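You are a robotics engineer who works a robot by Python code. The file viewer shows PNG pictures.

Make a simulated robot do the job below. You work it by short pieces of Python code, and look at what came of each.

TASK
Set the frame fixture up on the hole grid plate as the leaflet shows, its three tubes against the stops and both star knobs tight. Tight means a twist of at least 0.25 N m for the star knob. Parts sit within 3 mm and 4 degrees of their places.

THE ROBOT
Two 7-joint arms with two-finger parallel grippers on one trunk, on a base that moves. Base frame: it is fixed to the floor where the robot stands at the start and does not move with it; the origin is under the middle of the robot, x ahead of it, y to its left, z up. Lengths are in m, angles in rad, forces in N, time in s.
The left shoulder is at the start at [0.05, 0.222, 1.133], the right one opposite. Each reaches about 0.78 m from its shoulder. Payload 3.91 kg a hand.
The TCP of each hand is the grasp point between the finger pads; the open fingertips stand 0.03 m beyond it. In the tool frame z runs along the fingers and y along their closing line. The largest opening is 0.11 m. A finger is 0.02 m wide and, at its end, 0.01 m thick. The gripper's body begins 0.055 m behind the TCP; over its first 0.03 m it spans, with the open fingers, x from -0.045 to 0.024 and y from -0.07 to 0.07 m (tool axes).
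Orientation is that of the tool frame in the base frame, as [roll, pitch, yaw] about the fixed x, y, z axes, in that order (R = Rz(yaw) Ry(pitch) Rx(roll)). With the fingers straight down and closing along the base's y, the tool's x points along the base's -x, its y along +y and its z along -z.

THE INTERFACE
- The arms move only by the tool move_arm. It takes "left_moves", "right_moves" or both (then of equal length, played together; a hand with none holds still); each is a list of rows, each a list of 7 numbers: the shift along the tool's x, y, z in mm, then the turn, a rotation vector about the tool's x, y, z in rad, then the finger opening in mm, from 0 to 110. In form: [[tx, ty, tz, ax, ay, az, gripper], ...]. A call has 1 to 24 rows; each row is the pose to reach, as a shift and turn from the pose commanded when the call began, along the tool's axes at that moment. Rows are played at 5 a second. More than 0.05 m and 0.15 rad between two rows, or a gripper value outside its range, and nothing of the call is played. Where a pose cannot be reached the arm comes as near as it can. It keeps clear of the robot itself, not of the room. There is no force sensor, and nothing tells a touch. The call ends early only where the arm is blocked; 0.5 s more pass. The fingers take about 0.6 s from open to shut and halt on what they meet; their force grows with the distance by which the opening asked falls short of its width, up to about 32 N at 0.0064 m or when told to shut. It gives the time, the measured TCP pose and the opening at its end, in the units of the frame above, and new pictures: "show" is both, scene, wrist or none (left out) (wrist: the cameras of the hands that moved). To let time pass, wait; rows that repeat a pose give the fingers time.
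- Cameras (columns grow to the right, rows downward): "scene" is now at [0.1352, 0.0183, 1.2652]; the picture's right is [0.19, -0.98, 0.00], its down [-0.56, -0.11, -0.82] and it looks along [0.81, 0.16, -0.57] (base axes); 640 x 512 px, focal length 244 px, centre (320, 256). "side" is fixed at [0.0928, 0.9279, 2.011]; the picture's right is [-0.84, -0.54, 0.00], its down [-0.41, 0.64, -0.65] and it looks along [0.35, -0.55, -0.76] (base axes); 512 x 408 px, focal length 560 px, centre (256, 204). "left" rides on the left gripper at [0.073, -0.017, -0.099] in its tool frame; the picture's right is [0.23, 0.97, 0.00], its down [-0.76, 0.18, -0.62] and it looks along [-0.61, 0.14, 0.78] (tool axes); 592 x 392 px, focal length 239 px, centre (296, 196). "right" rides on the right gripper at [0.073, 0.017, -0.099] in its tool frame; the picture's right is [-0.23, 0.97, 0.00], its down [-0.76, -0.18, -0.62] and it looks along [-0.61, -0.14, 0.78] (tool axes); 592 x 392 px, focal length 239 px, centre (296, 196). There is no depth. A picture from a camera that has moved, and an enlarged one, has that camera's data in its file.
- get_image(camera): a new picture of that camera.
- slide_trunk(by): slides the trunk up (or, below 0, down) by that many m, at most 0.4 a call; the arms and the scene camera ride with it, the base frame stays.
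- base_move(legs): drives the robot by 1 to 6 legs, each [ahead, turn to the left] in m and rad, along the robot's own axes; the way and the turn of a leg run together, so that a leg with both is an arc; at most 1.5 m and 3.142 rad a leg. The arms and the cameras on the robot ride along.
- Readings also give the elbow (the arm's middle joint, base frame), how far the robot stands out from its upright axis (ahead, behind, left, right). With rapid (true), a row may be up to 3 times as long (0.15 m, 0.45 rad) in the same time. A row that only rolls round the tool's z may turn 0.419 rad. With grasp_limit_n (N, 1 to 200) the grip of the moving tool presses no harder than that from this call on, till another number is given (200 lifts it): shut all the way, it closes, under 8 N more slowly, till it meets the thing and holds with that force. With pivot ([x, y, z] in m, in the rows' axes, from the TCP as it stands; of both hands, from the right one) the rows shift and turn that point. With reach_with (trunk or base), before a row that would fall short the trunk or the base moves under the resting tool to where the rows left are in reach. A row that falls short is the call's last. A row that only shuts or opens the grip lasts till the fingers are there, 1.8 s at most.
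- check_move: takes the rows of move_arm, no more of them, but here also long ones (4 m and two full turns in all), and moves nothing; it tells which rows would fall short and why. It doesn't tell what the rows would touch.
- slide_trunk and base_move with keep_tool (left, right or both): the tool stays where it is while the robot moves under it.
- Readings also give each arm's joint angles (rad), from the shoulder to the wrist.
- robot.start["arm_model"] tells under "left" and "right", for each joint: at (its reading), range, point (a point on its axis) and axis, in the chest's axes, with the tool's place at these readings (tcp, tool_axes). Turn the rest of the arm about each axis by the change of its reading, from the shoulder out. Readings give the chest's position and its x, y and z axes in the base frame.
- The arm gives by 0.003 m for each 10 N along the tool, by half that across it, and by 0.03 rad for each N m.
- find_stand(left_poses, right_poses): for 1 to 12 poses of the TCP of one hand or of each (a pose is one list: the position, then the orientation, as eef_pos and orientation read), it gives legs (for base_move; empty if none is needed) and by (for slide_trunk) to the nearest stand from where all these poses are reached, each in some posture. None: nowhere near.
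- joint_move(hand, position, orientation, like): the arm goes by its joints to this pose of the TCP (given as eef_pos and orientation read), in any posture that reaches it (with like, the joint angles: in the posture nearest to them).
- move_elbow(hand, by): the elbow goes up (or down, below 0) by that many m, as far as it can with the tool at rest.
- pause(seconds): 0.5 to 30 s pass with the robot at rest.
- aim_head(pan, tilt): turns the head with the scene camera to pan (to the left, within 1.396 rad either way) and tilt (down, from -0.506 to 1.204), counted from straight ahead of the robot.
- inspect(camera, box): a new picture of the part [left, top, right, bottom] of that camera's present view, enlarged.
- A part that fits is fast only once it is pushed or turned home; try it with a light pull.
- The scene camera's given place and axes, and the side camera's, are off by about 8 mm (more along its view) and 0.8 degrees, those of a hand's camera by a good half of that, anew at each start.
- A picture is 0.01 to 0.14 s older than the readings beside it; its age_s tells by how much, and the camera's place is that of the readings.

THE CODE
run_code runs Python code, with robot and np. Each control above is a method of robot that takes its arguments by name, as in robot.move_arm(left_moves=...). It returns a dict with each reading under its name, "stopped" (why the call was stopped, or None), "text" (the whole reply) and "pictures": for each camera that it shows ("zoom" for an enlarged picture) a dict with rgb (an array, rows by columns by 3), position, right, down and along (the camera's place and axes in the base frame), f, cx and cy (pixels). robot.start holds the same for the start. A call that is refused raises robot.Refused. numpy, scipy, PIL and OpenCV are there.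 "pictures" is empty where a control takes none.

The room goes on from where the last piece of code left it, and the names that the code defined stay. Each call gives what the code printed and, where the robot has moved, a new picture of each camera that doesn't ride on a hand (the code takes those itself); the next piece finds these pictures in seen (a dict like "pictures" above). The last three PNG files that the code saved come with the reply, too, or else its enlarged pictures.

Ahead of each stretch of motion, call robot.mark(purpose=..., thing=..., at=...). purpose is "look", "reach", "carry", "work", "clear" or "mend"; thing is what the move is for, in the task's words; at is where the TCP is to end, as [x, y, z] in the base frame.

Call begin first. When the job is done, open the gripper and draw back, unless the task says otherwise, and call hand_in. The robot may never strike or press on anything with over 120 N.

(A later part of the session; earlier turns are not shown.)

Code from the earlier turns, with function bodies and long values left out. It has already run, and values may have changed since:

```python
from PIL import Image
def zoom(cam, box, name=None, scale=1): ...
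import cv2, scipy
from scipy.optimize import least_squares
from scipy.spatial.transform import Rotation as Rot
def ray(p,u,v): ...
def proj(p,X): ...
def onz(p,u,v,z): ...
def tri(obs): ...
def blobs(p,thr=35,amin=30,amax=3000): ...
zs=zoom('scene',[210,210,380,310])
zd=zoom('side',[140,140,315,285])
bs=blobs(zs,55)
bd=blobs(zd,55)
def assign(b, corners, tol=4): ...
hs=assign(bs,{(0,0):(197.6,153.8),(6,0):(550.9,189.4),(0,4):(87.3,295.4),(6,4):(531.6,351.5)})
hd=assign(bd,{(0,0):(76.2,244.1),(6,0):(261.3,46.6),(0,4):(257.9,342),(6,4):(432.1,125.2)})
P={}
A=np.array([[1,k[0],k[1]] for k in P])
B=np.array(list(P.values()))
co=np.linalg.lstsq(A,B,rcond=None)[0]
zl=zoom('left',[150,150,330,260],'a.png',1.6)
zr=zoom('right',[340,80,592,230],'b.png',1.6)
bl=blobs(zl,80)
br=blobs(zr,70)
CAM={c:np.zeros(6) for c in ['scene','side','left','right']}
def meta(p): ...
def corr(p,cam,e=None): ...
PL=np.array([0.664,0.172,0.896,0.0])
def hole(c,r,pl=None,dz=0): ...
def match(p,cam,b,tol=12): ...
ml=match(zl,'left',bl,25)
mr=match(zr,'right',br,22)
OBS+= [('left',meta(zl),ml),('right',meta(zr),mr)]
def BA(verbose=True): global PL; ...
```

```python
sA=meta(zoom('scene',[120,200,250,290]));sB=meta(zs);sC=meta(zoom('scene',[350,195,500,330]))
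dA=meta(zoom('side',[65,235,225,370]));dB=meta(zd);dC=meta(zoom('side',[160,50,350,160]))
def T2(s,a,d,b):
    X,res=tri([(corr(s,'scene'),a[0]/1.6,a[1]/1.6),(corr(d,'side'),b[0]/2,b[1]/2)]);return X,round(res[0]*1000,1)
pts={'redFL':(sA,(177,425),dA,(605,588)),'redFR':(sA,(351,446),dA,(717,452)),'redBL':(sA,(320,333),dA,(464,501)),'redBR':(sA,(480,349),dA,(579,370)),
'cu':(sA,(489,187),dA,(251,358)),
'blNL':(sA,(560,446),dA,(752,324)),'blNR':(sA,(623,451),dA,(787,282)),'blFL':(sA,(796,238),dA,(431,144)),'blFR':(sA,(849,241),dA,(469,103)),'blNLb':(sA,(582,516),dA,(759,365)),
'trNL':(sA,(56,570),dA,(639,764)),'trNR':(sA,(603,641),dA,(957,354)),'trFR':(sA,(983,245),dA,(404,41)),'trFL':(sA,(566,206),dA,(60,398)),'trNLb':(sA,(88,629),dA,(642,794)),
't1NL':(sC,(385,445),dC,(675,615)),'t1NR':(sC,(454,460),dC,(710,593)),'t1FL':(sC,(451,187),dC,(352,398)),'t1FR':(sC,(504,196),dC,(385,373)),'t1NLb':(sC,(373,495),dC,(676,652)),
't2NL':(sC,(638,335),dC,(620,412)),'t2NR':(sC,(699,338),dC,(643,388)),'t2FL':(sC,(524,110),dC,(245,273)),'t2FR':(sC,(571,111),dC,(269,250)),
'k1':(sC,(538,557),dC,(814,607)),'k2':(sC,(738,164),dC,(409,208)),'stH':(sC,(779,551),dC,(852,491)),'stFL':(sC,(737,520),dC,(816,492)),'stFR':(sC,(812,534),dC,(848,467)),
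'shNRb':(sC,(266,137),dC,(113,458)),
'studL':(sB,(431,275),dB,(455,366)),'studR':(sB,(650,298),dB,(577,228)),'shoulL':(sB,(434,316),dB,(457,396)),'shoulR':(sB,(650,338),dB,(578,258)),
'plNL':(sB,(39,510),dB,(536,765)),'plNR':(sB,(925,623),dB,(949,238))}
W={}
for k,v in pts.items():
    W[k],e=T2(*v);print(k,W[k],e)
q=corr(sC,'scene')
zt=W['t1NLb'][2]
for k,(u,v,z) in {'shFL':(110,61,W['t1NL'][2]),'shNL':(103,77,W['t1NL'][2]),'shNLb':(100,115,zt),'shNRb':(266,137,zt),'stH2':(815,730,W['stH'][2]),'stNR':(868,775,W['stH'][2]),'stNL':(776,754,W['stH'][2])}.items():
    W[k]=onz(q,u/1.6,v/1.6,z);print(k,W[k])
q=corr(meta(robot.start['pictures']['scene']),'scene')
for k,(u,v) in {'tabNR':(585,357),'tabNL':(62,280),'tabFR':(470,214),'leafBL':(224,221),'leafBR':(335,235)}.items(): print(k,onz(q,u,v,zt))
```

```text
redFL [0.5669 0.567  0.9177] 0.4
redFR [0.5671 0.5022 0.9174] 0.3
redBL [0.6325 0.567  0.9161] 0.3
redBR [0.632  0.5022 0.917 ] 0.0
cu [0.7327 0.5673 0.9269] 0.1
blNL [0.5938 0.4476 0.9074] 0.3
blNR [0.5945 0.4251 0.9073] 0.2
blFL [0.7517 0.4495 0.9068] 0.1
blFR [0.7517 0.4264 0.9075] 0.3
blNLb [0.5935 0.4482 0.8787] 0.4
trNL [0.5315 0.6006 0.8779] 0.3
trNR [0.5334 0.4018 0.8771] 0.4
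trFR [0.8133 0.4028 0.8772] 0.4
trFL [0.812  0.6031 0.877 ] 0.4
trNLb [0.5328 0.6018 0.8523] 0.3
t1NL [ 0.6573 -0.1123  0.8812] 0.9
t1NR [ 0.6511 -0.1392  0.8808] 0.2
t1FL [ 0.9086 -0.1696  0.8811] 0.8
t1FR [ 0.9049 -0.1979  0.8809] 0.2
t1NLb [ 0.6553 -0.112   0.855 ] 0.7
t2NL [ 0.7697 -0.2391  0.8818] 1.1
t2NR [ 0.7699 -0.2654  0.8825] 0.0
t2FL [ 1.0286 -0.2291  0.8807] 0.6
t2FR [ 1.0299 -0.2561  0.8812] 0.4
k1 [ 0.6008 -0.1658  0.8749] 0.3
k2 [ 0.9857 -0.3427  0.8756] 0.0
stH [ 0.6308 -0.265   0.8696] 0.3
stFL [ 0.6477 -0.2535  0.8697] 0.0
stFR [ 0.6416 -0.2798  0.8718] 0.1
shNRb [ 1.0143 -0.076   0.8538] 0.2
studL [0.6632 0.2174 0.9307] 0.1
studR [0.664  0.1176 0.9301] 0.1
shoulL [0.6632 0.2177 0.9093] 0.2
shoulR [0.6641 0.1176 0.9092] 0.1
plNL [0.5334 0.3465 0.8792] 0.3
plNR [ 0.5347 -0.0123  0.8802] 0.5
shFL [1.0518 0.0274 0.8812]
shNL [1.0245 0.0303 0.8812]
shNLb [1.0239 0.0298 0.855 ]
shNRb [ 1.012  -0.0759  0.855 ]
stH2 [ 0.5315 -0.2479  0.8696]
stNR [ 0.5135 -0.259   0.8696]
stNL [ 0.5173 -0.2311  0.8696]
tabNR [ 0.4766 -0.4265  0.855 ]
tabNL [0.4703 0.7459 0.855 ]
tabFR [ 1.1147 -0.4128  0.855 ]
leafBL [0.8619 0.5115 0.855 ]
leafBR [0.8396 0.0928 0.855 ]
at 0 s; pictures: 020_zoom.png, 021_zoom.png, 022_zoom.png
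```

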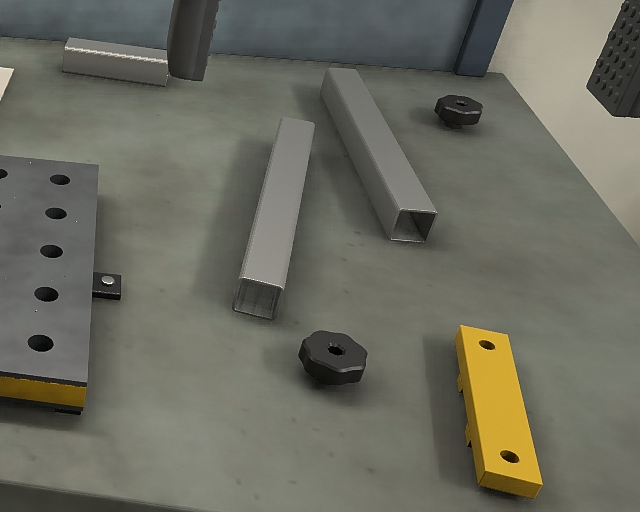

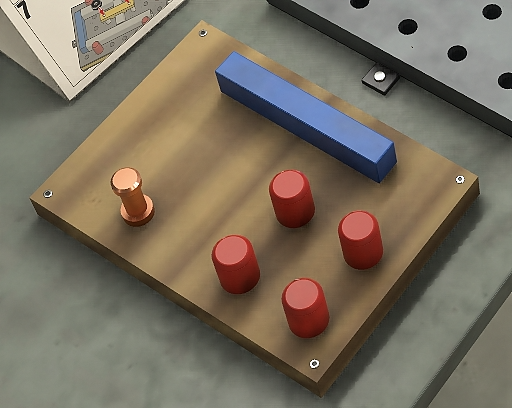

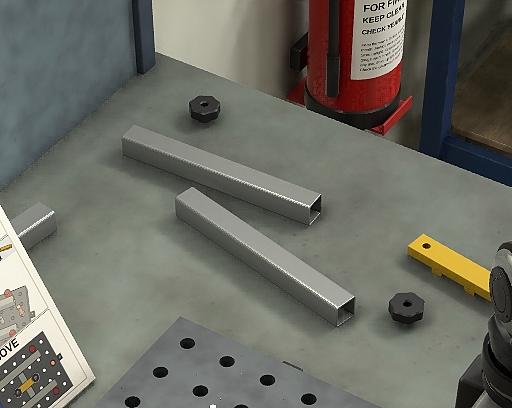

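```python
zoom('side',[260,200,512,408],'a.png',2)
zoom('scene',[60,260,600,512],'b.png',1.6)
DOWN=[np.pi,0,np.pi]
def P6(x,y,z,yaw=0): 
    R=Rot.from_euler('z',yaw)*Rot.from_euler('xyz',DOWN); return [x,y,z]+list(R.as_euler('xyz'))
def fs(**k):
    r=robot.find_stand(**k);print(r['text'])
fs(left_poses=[P6(.567,.567,.91),P6(.733,.567,.92),P6(.764,.067,.91),P6(.664,.017,.91),P6(.764,.267,.97)])
fs(right_poses=[P6(1.03,-.025,.88,np.pi/2)])
fs(right_poses=[P6(.986,-.343,.88)])
fs(right_poses=[P6(.986,-.343,.88),P6(.664,.217,.94),P6(.6,-.166,.88),P6(.58,-.256,.88)])
```

```text
legs: [[0.0, 0.244], [0.3092, 0.0], [0.0, -0.244]]
by: 0.0
legs: [[0.0, -0.244], [0.3092, 0.0], [0.0, 1.815]]
by: 0.0
legs: [[0.0, -0.244], [0.3092, 0.0], [0.0, 1.292]]
by: -0.2
legs: None
by: None
at 0 s; pictures: scene, side, a.png, b.png
```

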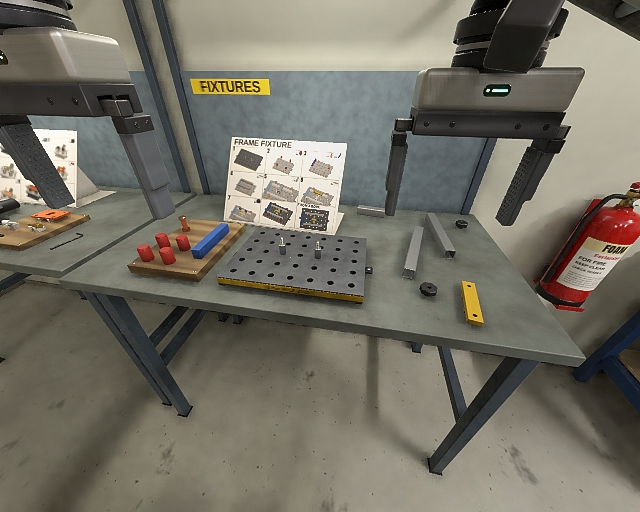

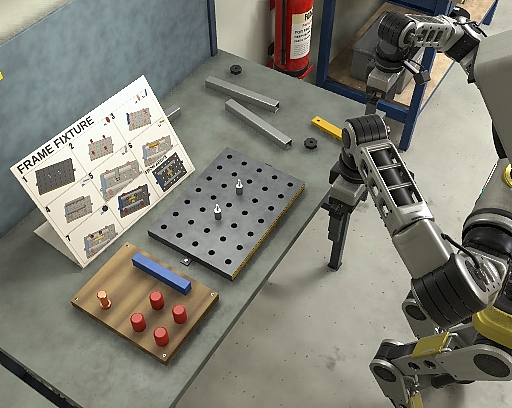

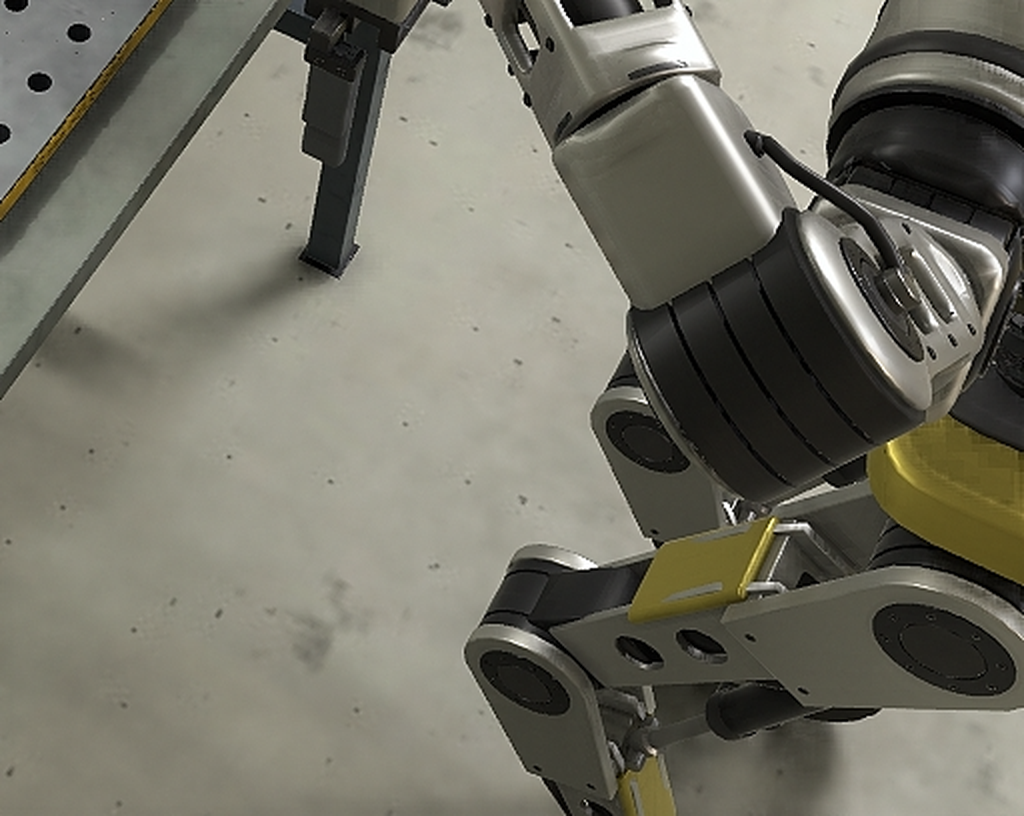

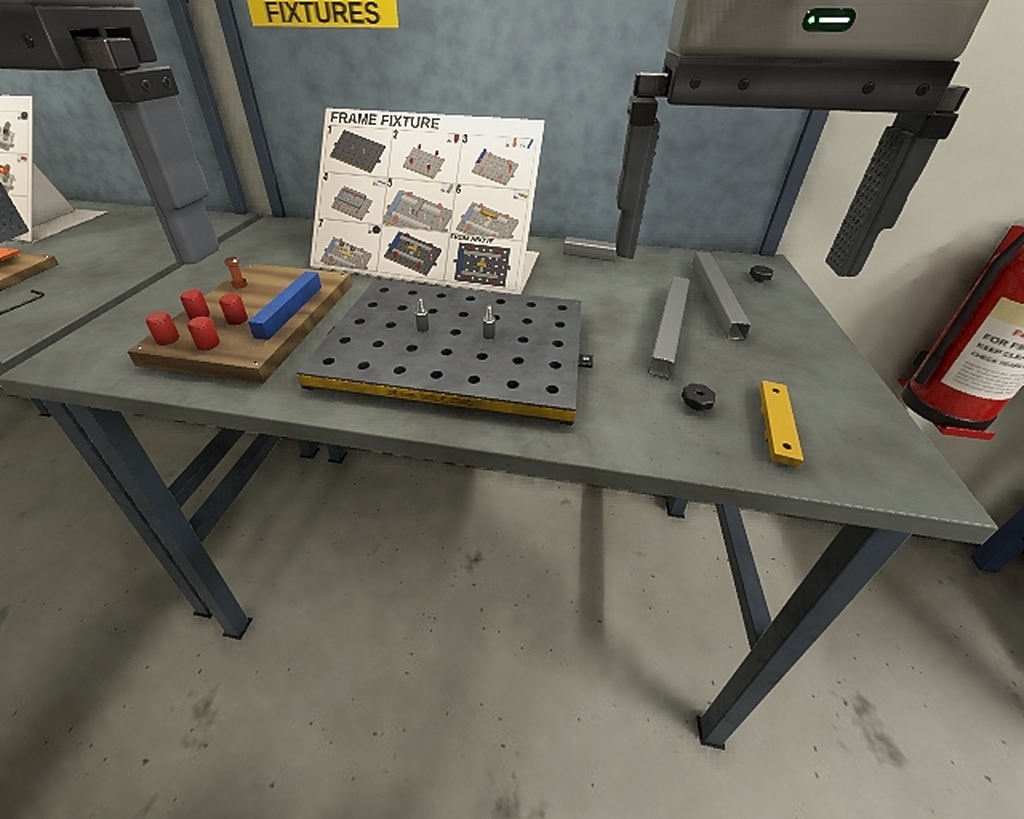

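```python
AM=robot.start['arm_model']
def fk(hand,q,full=False):
    m=AM[hand];T=np.eye(4);axs=[];ps=[]
    for i in range(7):
        a=np.array(m['axis'][i]);a=a/np.linalg.norm(a);p=np.array(m['point'][i])
        axs.append(T[:3,:3]@a);ps.append(T[:3,:3]@p+T[:3,3])
        R=Rot.from_rotvec(a*(q[i]-m['at'][i])).as_matrix()
        Ti=np.eye(4);Ti[:3,:3]=R;Ti[:3,3]=p-R@p
        T=T@Ti
    pos=T[:3,:3]@np.array(m['tcp'])+T[:3,3];R=T[:3,:3]@np.array(m['tool_axes']).T
    return (pos,R,np.array(axs),np.array(ps)) if full else (pos,R)
for x in (0.9,1.1,1.2,1.3):
    print(x);fs(right_poses=[P6(x,-.1,1.0)])
print('near');fs(right_poses=[P6(.9,-.247,.88),P6(.9,0,.88),P6(.9,-.4,.88)],left_poses=[P6(.9,.3,.95)])
fs(right_poses=[P6(.95,-.147,.95)],left_poses=[P6(.95,.3,.95)])
fs(right_poses=[P6(.98,-.147,.95)],left_poses=[P6(.98,.3,.95)])
q=corr(sC,'scene')
for uv in [(0,59),(400,88),(727,112),(806,117)]: print(onz(q,uv[0]/1.6,uv[1]/1.6,0.8525))
q=corr(meta(robot.start['pictures']['scene']),'scene')
for uv in [(435,472),(185,414),(167,403),(417,351)]: print('leg',onz(q,*uv,0.0))
q=corr(meta(robot.start['pictures']['side']),'side')
for uv in [(480,316),(478,304),(466,262),(380,369),(407,305)]: print(uv,[onz(q,*uv,z) for z in (0.4,0.6,0.7,0.8,0.9,1.0)])
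```

```text
0.9
legs: [[0.225, 0.0], [0.0, 1.047]]
by: 0.0
1.1
legs: None
by: None
1.2
legs: None
by: None
1.3
legs: None
by: None
near
legs: [[0.0, 0.197], [0.3824, 0.0], [0.0, -0.197]]
by: -0.2
legs: None
by: None
legs: None
by: None
[1.1093 0.1052 0.8525]
[ 1.1147 -0.1687  0.8525]
[ 1.1183 -0.3788  0.8525]
[ 1.1205 -0.4282  0.8525]
leg [ 0.5188 -0.3917  0.    ]
leg [0.5202 0.722  0.    ]
leg [0.5473 0.838  0.    ]
leg [ 1.0764 -0.3957  0.    ]
(480, 316) [array([-0.0388, -0.2063,  0.4   ]), array([-0.023 , -0.0652,  0.6   ]), array([-0.015 ,  0.0053,  0.7   ]), array([-0.0071,  0.0758,  0.8   ]), array([0.0008, 0.1464, 0.9   ]), array([0.0087, 0.2169, 1.    ])]
(478, 304) [array([-0.0191, -0.246 ,  0.4   ]), array([-0.0057, -0.1   ,  0.6   ]), array([ 0.001, -0.027,  0.7  ]), array([0.0077, 0.046 , 0.8   ]), array([0.0144, 0.119 , 0.9   ]), array([0.0211, 0.192 , 1.    ])]
(466, 262) [array([ 0.0695, -0.3858,  0.4   ]), array([ 0.0719, -0.2225,  0.6   ]), array([ 0.0732, -0.1408,  0.7   ]), array([ 0.0744, -0.0592,  0.8   ]), array([0.0756, 0.0225, 0.9   ]), array([0.0768, 0.1041, 1.    ])]
(380, 369) [array([0.1577, 0.1321, 0.4   ]), array([0.1492, 0.2313, 0.6   ]), array([0.145 , 0.2808, 0.7   ]), array([0.1407, 0.3304, 0.8   ]), array([0.1365, 0.38  , 0.9   ]), array([0.1322, 0.4296, 1.    ])]
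(407, 305) [array([ 0.1753, -0.1172,  0.4   ]), array([0.1646, 0.0129, 0.6   ]), array([0.1593, 0.0779, 0.7   ]), array([0.1539, 0.1429, 0.8   ]), array([0.1486, 0.2079, 0.9   ]), array([0.1432, 0.2729, 1.    ])]
at 0 s; pictures: scene, side
```

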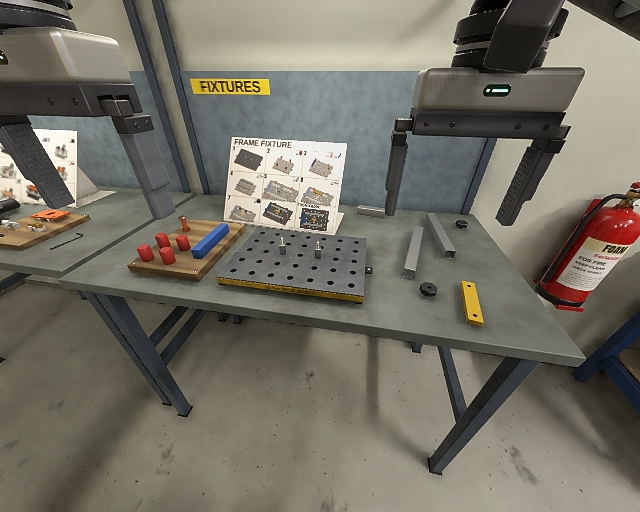

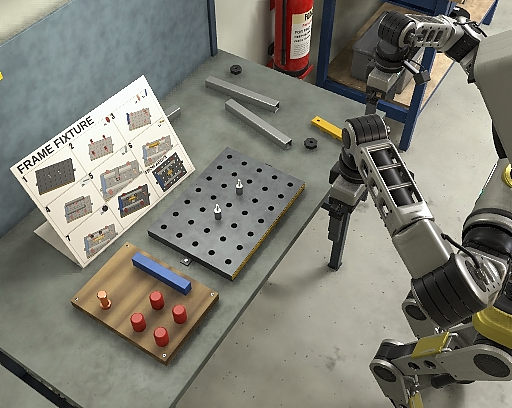

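```python
RD=np.diag([-1.,1,-1])
def Rz(a): return Rot.from_euler('z',a).as_matrix()
def ik(hand,pos,R,q0,it=150,mar=0.05):
    rg=np.array(AM[hand]['range']);q=np.array(q0,float)
    for _ in range(it):
        p,Rc,ax,ps=fk(hand,q,True)
        e=np.concatenate([pos-p,0.3*Rot.from_matrix(R@Rc.T).as_rotvec()])
        if np.linalg.norm(e)<2e-4:break
        J=np.concatenate([np.cross(ax,p-ps).T,0.3*ax.T])
        free=np.ones(7,bool)
        for k in range(3):
            Jf=J*free;dq=Jf.T@np.linalg.solve(Jf@Jf.T+1e-4*np.eye(6),e)
            bad=((q<=rg[:,0]+mar+1e-6)&(dq<0))|((q>=rg[:,1]-mar-1e-6)&(dq>0))
            if not bad.any():break
            free&=~bad
        dq*=min(1,0.25/np.abs(dq).max())
        q=np.clip(q+dq,rg[:,0]+mar,rg[:,1]-mar)
    return q,np.linalg.norm(e)
def tochest(pos,R,st):
    Rb=Rz(st[2]);return Rb.T@(np.array(pos)-np.array([st[0],st[1],st[3]])),Rb.T@R
qr=robot.start['right_joint angles'];ql=robot.start['left_joint angles']
for dz in (-0.25,-0.2,-0.1):
  for dx in (0.15,0.2,0.25,0.3,0.45,0.5,0.54,0.57,0.59):
    q,e=ik('right',np.array([0.05+dx,-0.222,dz]),RD,qr);print(dz,dx,q.round(2),round(e,4))
r=robot.check_move(right_moves=[[-(0.05+d-0.3958)*1000,(-0.222+0.0806)*1000,(1.1747-0.95)*1000,0,0,0,110] for d in (0.45,0.5,0.52,0.54,0.56,0.58)]);print(r['text'])
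```

```text
-0.25 0.15 [ 1.68  1.15 -2.07  2.46 -1.75  1.32 -1.82] 0.0609
-0.25 0.2 [ 1.5   1.18 -1.8   2.46 -1.78  1.42 -1.84] 0.0203
-0.25 0.25 [ 1.29  1.15 -1.52  2.37 -1.8   1.51 -1.92] 0.0
-0.25 0.3 [ 1.31  1.06 -1.5   2.18 -1.76  1.52 -2.02] 0.0002
-0.25 0.45 [ 1.37  0.74 -1.47  1.51 -1.71  1.53 -2.37] 0.0
-0.25 0.5 [ 1.39  0.59 -1.47  1.22 -1.71  1.52 -2.52] 0.0
-0.25 0.54 [ 1.42  0.45 -1.47  0.91 -1.7   1.51 -2.68] 0.0
-0.25 0.57 [ 1.44  0.28 -1.47  0.57 -1.7   1.5  -2.85] 0.0001
-0.25 0.59 [ 1.47  0.17 -1.59  0.36 -1.57  1.45 -2.95] 0.0083
-0.2 0.15 [ 1.94  1.15 -2.04  2.46 -1.46  1.41 -1.88] 0.0695
-0.2 0.2 [ 1.72  1.18 -1.79  2.46 -1.55  1.49 -1.87] 0.0274
-0.2 0.25 [ 1.39  1.16 -1.42  2.4  -1.63  1.62 -1.91] 0.0
-0.2 0.3 [ 1.41  1.07 -1.42  2.2  -1.63  1.62 -2.01] 0.0
-0.2 0.45 [ 1.45  0.75 -1.43  1.53 -1.66  1.63 -2.36] 0.0001
-0.2 0.5 [ 1.48  0.6  -1.44  1.24 -1.67  1.62 -2.51] 0.0
-0.2 0.54 [ 1.5   0.46 -1.45  0.94 -1.68  1.61 -2.66] 0.0001
-0.2 0.57 [ 1.52  0.3  -1.45  0.62 -1.68  1.59 -2.83] 0.0
-0.2 0.59 [ 1.55  0.18 -1.58  0.36 -1.57  1.54 -2.95] 0.0059
-0.1 0.15 [ 2.34  1.18 -1.87  2.46 -0.99  1.64 -1.88] 0.0508
-0.1 0.2 [ 1.84  1.19 -1.41  2.46 -1.17  1.75 -1.82] 0.0116
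-0.1 0.25 [ 1.61  1.11 -1.24  2.34 -1.29  1.82 -1.88] 0.0
-0.1 0.3 [ 1.61  1.03 -1.27  2.15 -1.37  1.83 -1.99] 0.0001
-0.1 0.45 [ 1.63  0.72 -1.36  1.48 -1.55  1.82 -2.37] 0.0
-0.1 0.5 [ 1.65  0.57 -1.39  1.19 -1.59  1.8  -2.53] 0.0001
-0.1 0.54 [ 1.67  0.43 -1.42  0.88 -1.63  1.78 -2.69] 0.0001
-0.1 0.57 [ 1.7   0.25 -1.44  0.5  -1.65  1.75 -2.88] 0.0
-0.1 0.59 [ 1.72  0.17 -1.55  0.35 -1.57  1.71 -2.95] 0.0115
every row is in reach
at 0 s; pictures: scene, side
```

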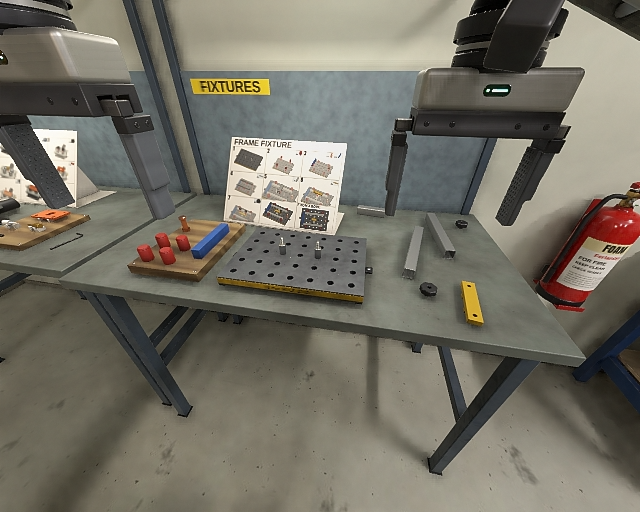

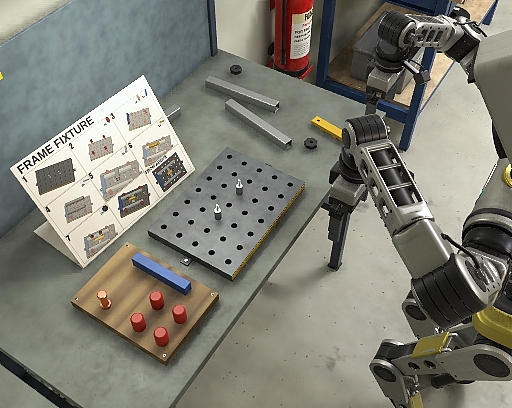

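```python
for p in [(-1.1,0,1.0),(-1.4,0,1.0),(0,1.3,1.0),(1.0,0,1.0),(1.03,0,1.0),(1.06,0,1.0),(1.06,0.2,1.0)]:
    r=robot.find_stand(right_poses=[P6(*p)]);print(p,r['legs'],r['by'])
for x in (0.86,0.88,0.9,0.92,0.94):
  for z in (0.88,0.95,1.05):
    r=robot.find_stand(right_poses=[P6(x,-.147,z)],left_poses=[P6(x,.297,z)]);print(x,z,r['legs'],r['by'])
```

```text
(-1.1, 0, 1.0) [[-0.75, 0.0]] 0.1
(-1.4, 0, 1.0) [[-0.75, 0.0], [0.0, -1.571]] 0.0
(0, 1.3, 1.0) [[0.0, -1.374], [-1.1473, 0.0], [0.0, 1.374]] 0.0
(1.0, 0, 1.0) [[0.0, -0.244], [0.3092, 0.0], [0.0, 1.815]] 0.0
(1.03, 0, 1.0) [[0.0, -0.244], [0.3092, 0.0], [0.0, 1.815]] 0.0
(1.06, 0, 1.0) [[0.0, -0.244], [0.3092, 0.0], [0.0, 1.815]] 0.0
(1.06, 0.2, 1.0) [[0.0, 0.464], [0.3354, 0.0], [0.0, 1.107]] 0.0
0.86 0.88 [[0.375, 0.0]] -0.2
0.86 0.95 [[0.0, 0.197], [0.3824, 0.0], [0.0, -0.197]] -0.2
0.86 1.05 [[0.0, 0.244], [0.3092, 0.0], [0.0, -0.244]] 0.1
0.88 0.88 [[0.0, 0.197], [0.3824, 0.0], [0.0, -0.197]] -0.2
0.88 0.95 [[0.0, 0.197], [0.3824, 0.0], [0.0, -0.197]] -0.2
0.88 1.05 [[0.0, 0.244], [0.3092, 0.0], [0.0, -0.244]] 0.1
0.9 0.88 [[0.0, 0.197], [0.3824, 0.0], [0.0, -0.197]] -0.2
0.9 0.95 [[0.0, 0.197], [0.3824, 0.0], [0.0, -0.197]] -0.2
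0.9 1.05 [[0.0, 0.244], [0.3092, 0.0], [0.0, -0.244]] 0.1
0.92 0.88 [[0.0, 0.197], [0.3824, 0.0], [0.0, -0.197]] -0.2
0.92 0.95 [[0.0, 0.197], [0.3824, 0.0], [0.0, -0.197]] -0.2
0.92 1.05 None None
0.94 0.88 [[0.0, 0.197], [0.3824, 0.0], [0.0, -0.197]] -0.2
0.94 0.95 [[0.0, 0.197], [0.3824, 0.0], [0.0, -0.197]] -0.2
0.94 1.05 None None
at 0 s; pictures: scene, side
```

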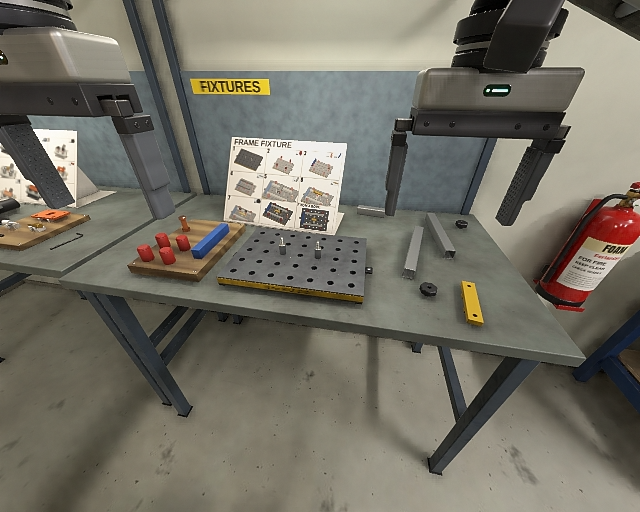

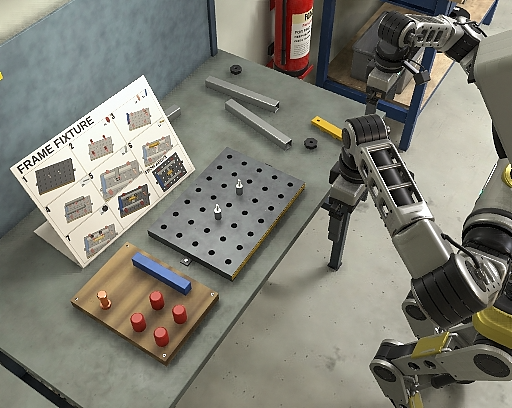

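```python
S=robot.start
def Rof(o): return Rot.from_euler('xyz',o).as_matrix()
def meas(hand,s=None):
    s=S if s is None else s
    return np.array(s[hand+'_eef_pos'],float),Rof(s[hand+'_orientation'])
def chest(s=None):
    s=S if s is None else s
    A=np.array(s['chest axes'],float).T;U,_,Vt=np.linalg.svd(A)
    return np.array(s['chest position'],float),U@Vt
CMD={h:[meas(h)[0],RD.copy(),110.] for h in('left','right')}
def brief(r):
    print('t',r['time'],'stopped',r['stopped'])
    for h in('left','right'):
        p,R=meas(h,r);c=CMD[h]
        print(h,p,'yaw',round(np.degrees(np.arctan2(-R[1,0],-R[0,0])),2),'open',r[h+'_opening'],'meas-cmd',((p-c[0])*1000).round(1),(Rot.from_matrix(R@c[1].T).as_rotvec()*1000).round(1),'q',r[h+'_joint angles'])
    print('chest',r['chest position'],r['robot x, y, heading'])
def ride(r):
    global S
    p0,R0=chest(S);p1,R1=chest(r)
    for h in CMD:
        CMD[h][0]=p1+R1@R0.T@(CMD[h][0]-p0);CMD[h][1]=R1@R0.T@CMD[h][1]
    S=r
robot.mark(purpose='reach',thing='red stop',at=[0.59,0.26,1.19])
r=robot.base_move(legs=[[0.28,0]]);ride(r);print(r['text']);brief(r)
```

```text
time: 2.3
left_eef_pos: [0.5877, 0.2594, 1.1891]
left_orientation: [-3.14, 0.002, -3.141]
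left_opening: 0.1099
left_joint angles: [-0.099, 2.288, 0.656, 1.962, -0.719, 1.67, -2.419]
left_elbow: [0.3642, 0.4372, 1.3366]
right_eef_pos: [0.6744, -0.0802, 1.1739]
right_orientation: [-3.141, 0.0, 3.141]
right_opening: 0.1101
right_joint angles: [1.92, 0.414, -1.244, 1.59, -1.21, 2.011, -1.831]
right_elbow: [0.5898, -0.3227, 1.2358]
trunk travel left (down, up): [-0.375, 0.107]
robot x, y, heading: [0.2758, -0.0034, -0.003]
stands out: [0.441, 0.293, 0.513, 0.392]
chest position: [0.2788, -0.0004, 1.1334]
chest axes: [[1.0, 0.0, -0.0003], [0.0, 1.0, 0.0], [0.0003, 0.0, 1.0]]
head pan, tilt: [0.19, 0.602]
t 2.3 stopped None
left [0.5877 0.2594 1.1891] yaw 0.03 open 0.1099 meas-cmd [ 0.3 -0.3 -0.1] [-1.6 -2.3  0.6] q [-0.099, 2.288, 0.656, 1.962, -0.719, 1.67, -2.419]
right [ 0.6744 -0.0802  1.1739] yaw -0.03 open 0.1101 meas-cmd [ 0.1  0.9 -0.6] [-0.6 -0.3 -0.6] q [1.92, 0.414, -1.244, 1.59, -1.21, 2.011, -1.831]
chest [0.2788, -0.0004, 1.1334] [0.2758, -0.0034, -0.003]
at 2 s; pictures: scene, side
```

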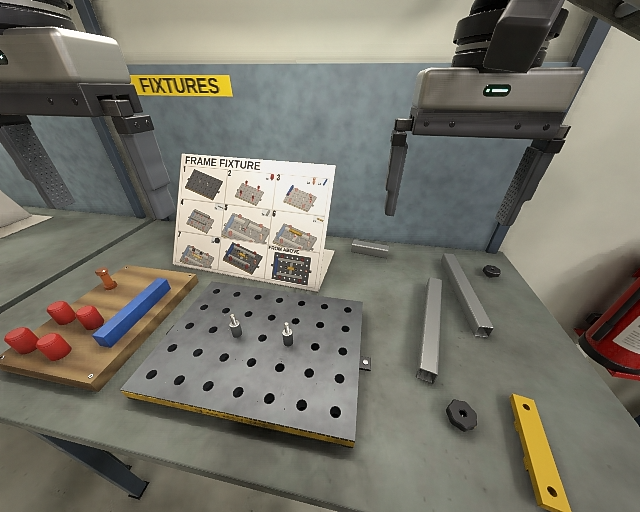

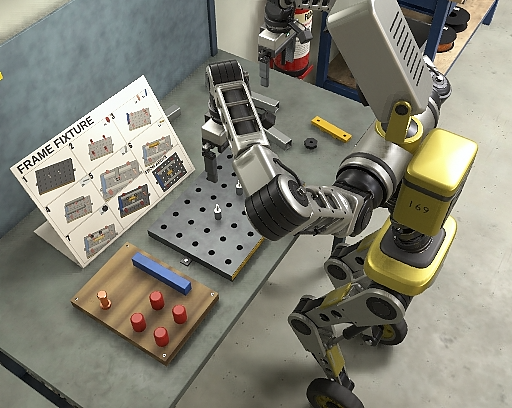

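```python
def holes_in(p,cam,show=None):
    # sub-pixel hole centres near their predicted places
    q=corr(p,cam);g=cv2.cvtColor(p['rgb'],cv2.COLOR_RGB2GRAY).astype(np.float32);g=cv2.GaussianBlur(g,(0,0),0.6)
    H,Wd=g.shape;out={};th=np.linspace(0,2*np.pi,48,endpoint=False)
    for c in range(7):
        for r in range(5):
            if r==2 and c in(2,4):continue
            C=hole(c,r)
            if (C-q['position'])@q['along']<0.03: continue
            uv=proj(q,C);ring=proj(q,C+0.008*np.stack([np.cos(th),np.sin(th),0*th],1))
            rad=np.linalg.norm(ring-uv,axis=1).max();ea=cv2.contourArea(ring.astype(np.float32))
            w=int(rad*2.3+3);x0,y0=int(uv[0])-w,int(uv[1])-w
            if not(rad<uv[0]<Wd-rad and rad<uv[1]<H-rad):continue
            x0=max(x0,0);y0=max(y0,0);sub=g[y0:int(uv[1])+w,x0:int(uv[0])+w]
            bg=np.percentile(sub,65);lo=np.percentile(sub,2)
            if bg-lo<20:continue
            best=None
            for fr in(0.6,0.72,0.5):
                m=(sub<lo+(bg-lo)*fr).astype(np.uint8)
                cs,_=cv2.findContours(m,cv2.RETR_EXTERNAL,cv2.CHAIN_APPROX_NONE)
                for cn in cs:
                    if len(cn)<10:continue
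                    (x,y),(a,b),ang=cv2.fitEllipse(cn);A=np.pi*(a+1)*(b+1)/4
                    if not(0.8<A/ea<1.25):continue
                    cen=np.array([x+x0+.5,y+y0+.5])
                    # shape test against the predicted outline
                    rc=(ring-ring.mean(0)+cen).astype(np.float32)
                    d=np.array([cv2.pointPolygonTest(rc,(float(t[0]+x0+.5),float(t[1]+y0+.5)),True) for t in cn[:,0]])
                    if d.std()<0.35+0.02*rad and np.linalg.norm(cen-uv)<rad*1.3:
                        e=cv2.fitEllipse(ring.astype(np.float32))[0]
                        best=cen-(np.array(e)-uv)
                if best is not None:break
            if best is not None: out[(c,r)]=best
    return out
def addobs(p,cam):
    m=holes_in(p,cam)
    q=corr(p,cam)
    if len(m):
        d=np.array([m[k]-proj(q,hole(*k)) for k in m]);print(cam,len(m),'holes, offset px',d.mean(0).round(2),'sd',d.std(0).round(2),'f',p['f'])
    if len(m)>=5: OBS.append((cam,meta(p),m))
    return m
z=zoom('scene',[115,265,385,450],'a.png');addobs(z,'scene')
l=robot.get_image(camera='left')['pictures']['left'];Image.fromarray(l['rgb']).save('b.png')
z=zoom('left',[90,40,420,260]);addobs(z,'left')
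z=zoom('right',[300,10,592,210]);addobs(z,'right')
BA()
zoom('scene',[170,150,340,295],'c.png',2);
```

```text
scene 33 holes, offset px [-0.31 -0.28] sd [0.06 0.08] f 578.6
left 24 holes, offset px [0.18 1.02] sd [0.55 0.3 ] f 426.4
right 15 holes, offset px [2.36 0.44] sd [0.23 0.06] f 469.0
PL [0.6642 0.1679 0.8787 0.0052] sd [0.0024 0.002  0.0026 0.0015]
scene [  3.8995  10.2059 -11.1645  -0.6074   6.1716  -4.9236] [2.1214 2.3319 2.7014 1.1456 1.5617 1.1893]
side [ 1.706   2.6534 -5.8094 -6.3575  1.5836  2.136 ] [3.095  2.9746 2.8638 1.9153 2.0442 1.806 ]
left [ 2.174   1.293  -1.1515  8.0317 -0.6921 -1.755 ] [2.1135 2.2034 2.7389 2.1097 1.9287 1.5267]
right [-0.2548  3.0732  4.128  -3.1464 -2.7029 -3.3395] [2.038  2.2702 2.8033 2.2184 1.7443 1.5182]
scene 32 rms 0.07 [ 0.1  0.  -0.   0.1  0.2 -0.2]
side 33 rms 0.07 [ 0.   0.  -0.  -0.1  0.   0. ]
left 14 rms 0.13 [-0.1  0.1  0.1 -0.3 -0.1 -0.2]
right 14 rms 0.09 [ 0.2  0.1  0.  -0.4  0.5  0.2]
scene 33 rms 0.06 [-0.   0.   0.  -0.1 -0.1  0.1]
left 24 rms 0.08 [ 0.1 -0.1 -0.2  0.5  0.1  0.1]
right 15 rms 0.07 [-0.2 -0.1 -0.   0.3 -0.6 -0.4]
at 2 s; pictures: a.png, b.png, c.png
```

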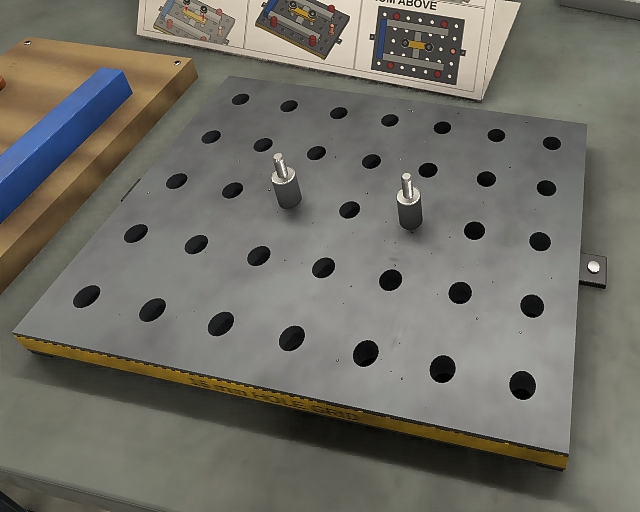

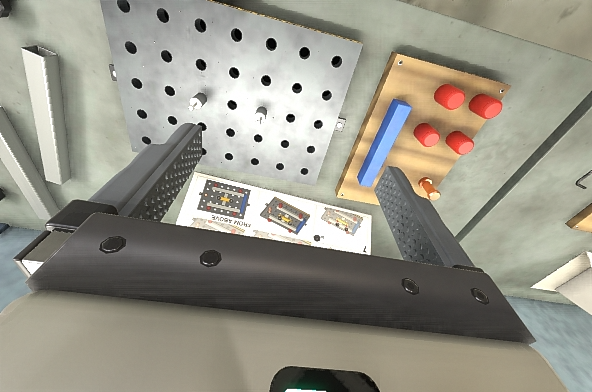

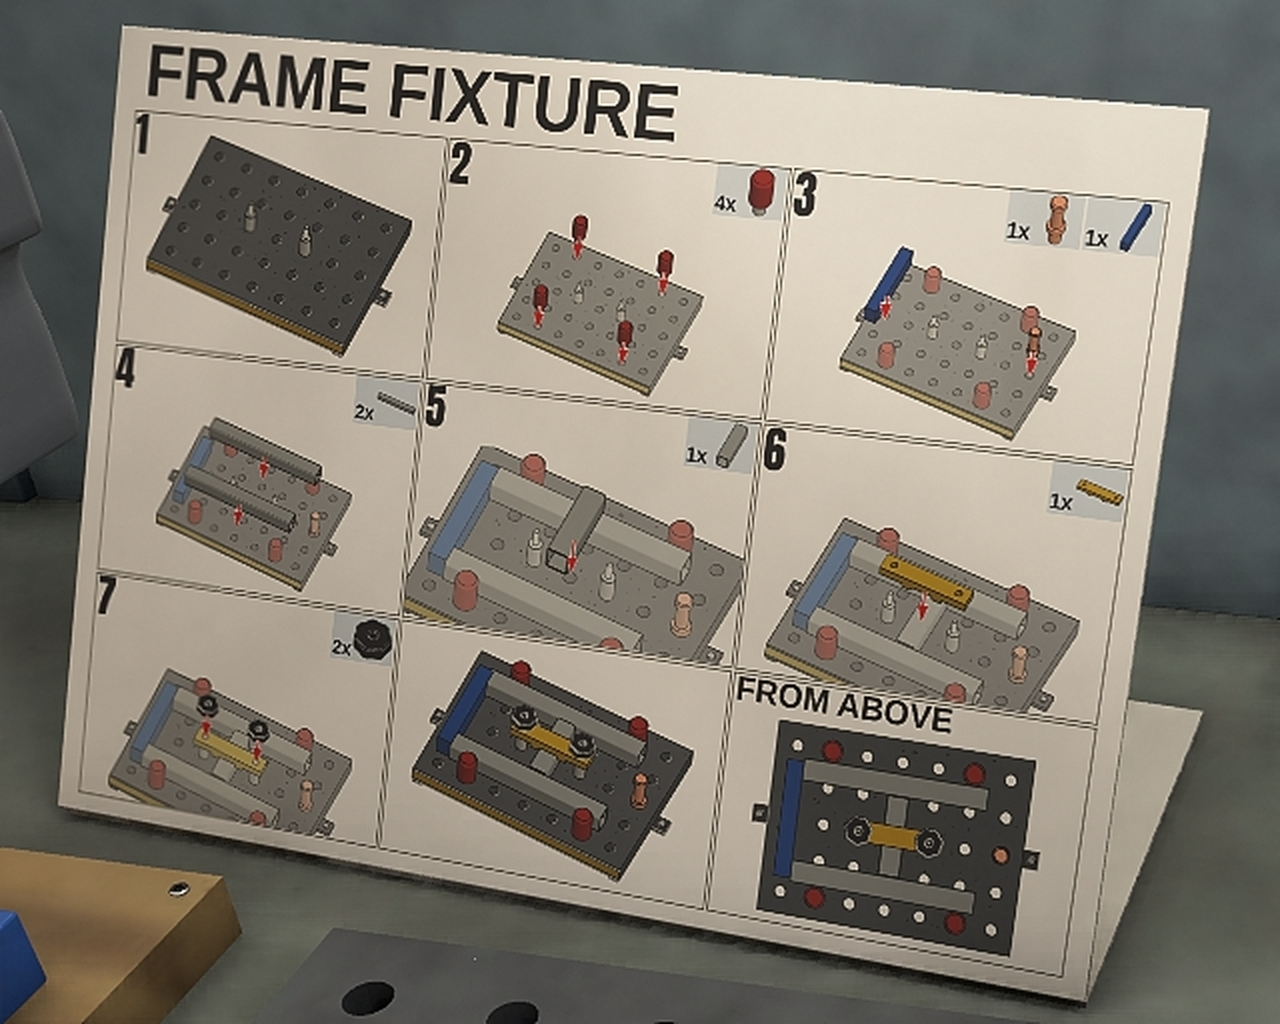

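```python
z=zoom('scene',[262,246,320,292])
g=cv2.cvtColor(z['rgb'],cv2.COLOR_RGB2GRAY)
m=(g>150).astype(np.uint8);n,lab,st,ce=cv2.connectedComponentsWithStats(m)
b=np.array([ce[i] for i in range(1,n) if 80<st[i,4]<500]);print(b)
Image.fromarray(z['rgb']).save('a.png')
zoom('scene',[300,172,334,196],'b.png',1.5);
zoom('scene',[280,178,326,214],'c.png',1.5);
ztop=z
```

```text
[[120.8643  17.25  ]
 [157.4797  29.5964]
 [285.5918  42.0714]
 [322.8738  55.8301]
 [284.6774  57.3548]
 [168.9691 107.5515]
 [277.904  125.3788]
 [333.1156 134.4724]
 [388.8873 143.6569]
 [501.8696 162.4493]
 [215.8418 175.1519]
 [270.4451 184.4817]
 [381.189  203.3354]
 [437.2683 212.6768]
 [494.0049 221.3495]
 [208.9293 231.197 ]
 [429.7588 269.7487]
 [201.9742 286.8   ]
 [256.2632 296.5789]
 [366.1558 316.2208]
 [422.1667 326.4167]
 [141.1571 335.3403]
 [478.3119 337.8119]
 [248.9492 355.3401]
 [303.5333 365.359 ]
 [358.7358 375.4819]
 [470.6489 396.2766]]
at 2 s; pictures: a.png, b.png, c.png
```

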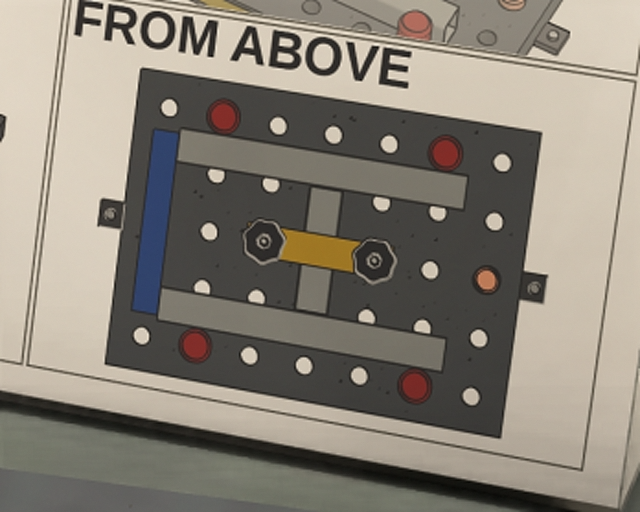

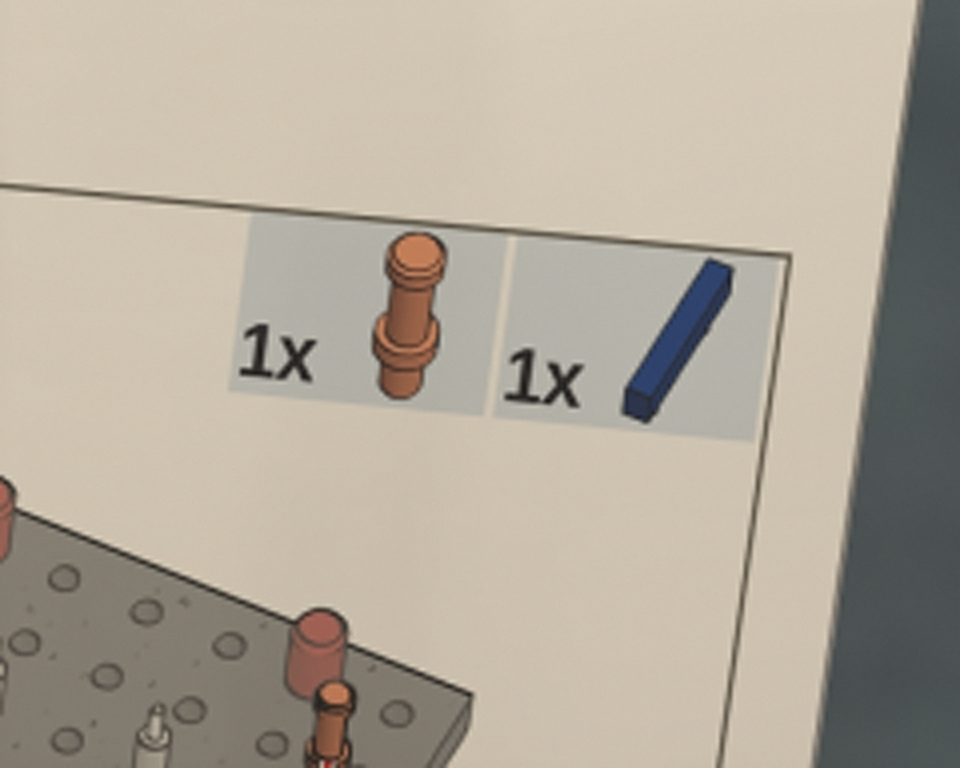

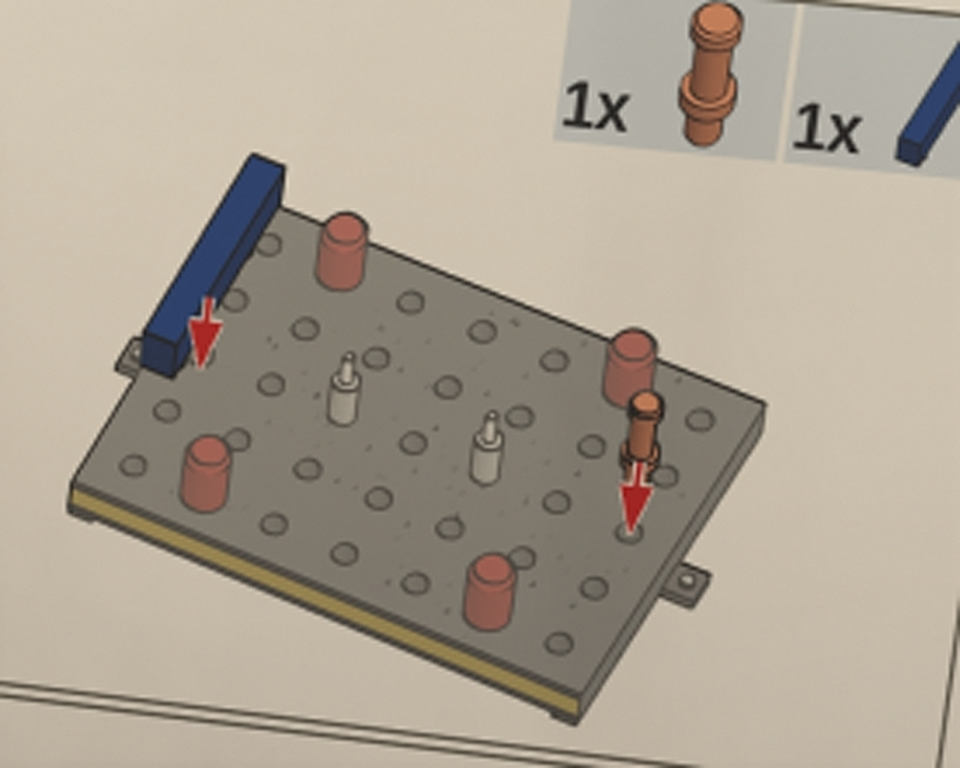

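```python
src={(0,0):(168.97,107.55),(2,0):(277.9,125.38),(3,0):(333.12,134.47),(4,0):(388.89,143.66),(6,0):(501.87,162.45),(6,1):(494.0,221.35),(1,2):(208.93,231.2),(5,2):(429.76,269.75),(0,4):(141.16,335.34),(6,3):(478.31,337.81),(2,4):(248.95,355.34),(3,4):(303.53,365.36),(4,4):(358.74,375.48),(6,4):(470.65,396.28)}
H,_=cv2.findHomography(np.array(list(src.values())),np.array([(150+150*c,150+150*r) for c,r in src],float))
w=cv2.warpPerspective(ztop['rgb'],H,(1200,900),flags=cv2.INTER_CUBIC);Image.fromarray(w).save('a.png')
g=cv2.cvtColor(w,cv2.COLOR_RGB2GRAY).astype(float)
def dips(pr,off):
    from scipy.signal import find_peaks
    pk,_=find_peaks(-pr,prominence=4);return ((pk-off)/3).round(1)
print('down col 5',dips(g[:,895:905].mean(1),450));print('down col 3',dips(g[:,595:605].mean(1),450));print('down col 0',dips(g[:,145:155].mean(1),450))
print('across tube',dips(g[235:245].mean(0),600));print('across cross',dips(g[345:355].mean(0),600));print('across 0',dips(g[145:155].mean(0),600))
zoom('scene',[0,255,180,399],'b.png',1.6)
zoom('left',[345,60,525,210],'c.png',1.8);
```

```text
down col 5 [-129.3 -115.3 -112.3  -88.7  -85.   -59.3  -55.3  -46.3  -41.3  -26.    -8.7    4.     8.7   31.    41.    46.    55.    79.7   84.3   88.   114.7  129.7
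  144.3]
down col 3 [-129.3 -116.  -109.  -104.   -91.3  -85.   -54.3  -14.     9.7   13.7   18.3   54.    70.    84.3   91.3  103.   108.3  129.7  135.7  144.3]
down col 0 [-129.3 -108.7 -103.   -91.7  -80.    79.3   91.3   95.7  108.7  124.3  129.3  144.3]
across tube [-179.3 -168.3 -162.3 -138.7   36.3  122.7  143.   178.7]
across cross [-179.7 -162.3 -138.3 -117.   -15.    14.7  173.3  178.7]
across 0 [-179.7 -158.7 -154.3 -141.3 -115.  -112.3  -88.3  -85.   -58.7  -54.   -41.    -8.7   -4.3    9.    12.    18.7   32.    41.    46.7   58.3   86.3  111.7
  115.   140.7  153.3  159.   164.7  179. ]
at 2 s; pictures: a.png, b.png, c.png
```

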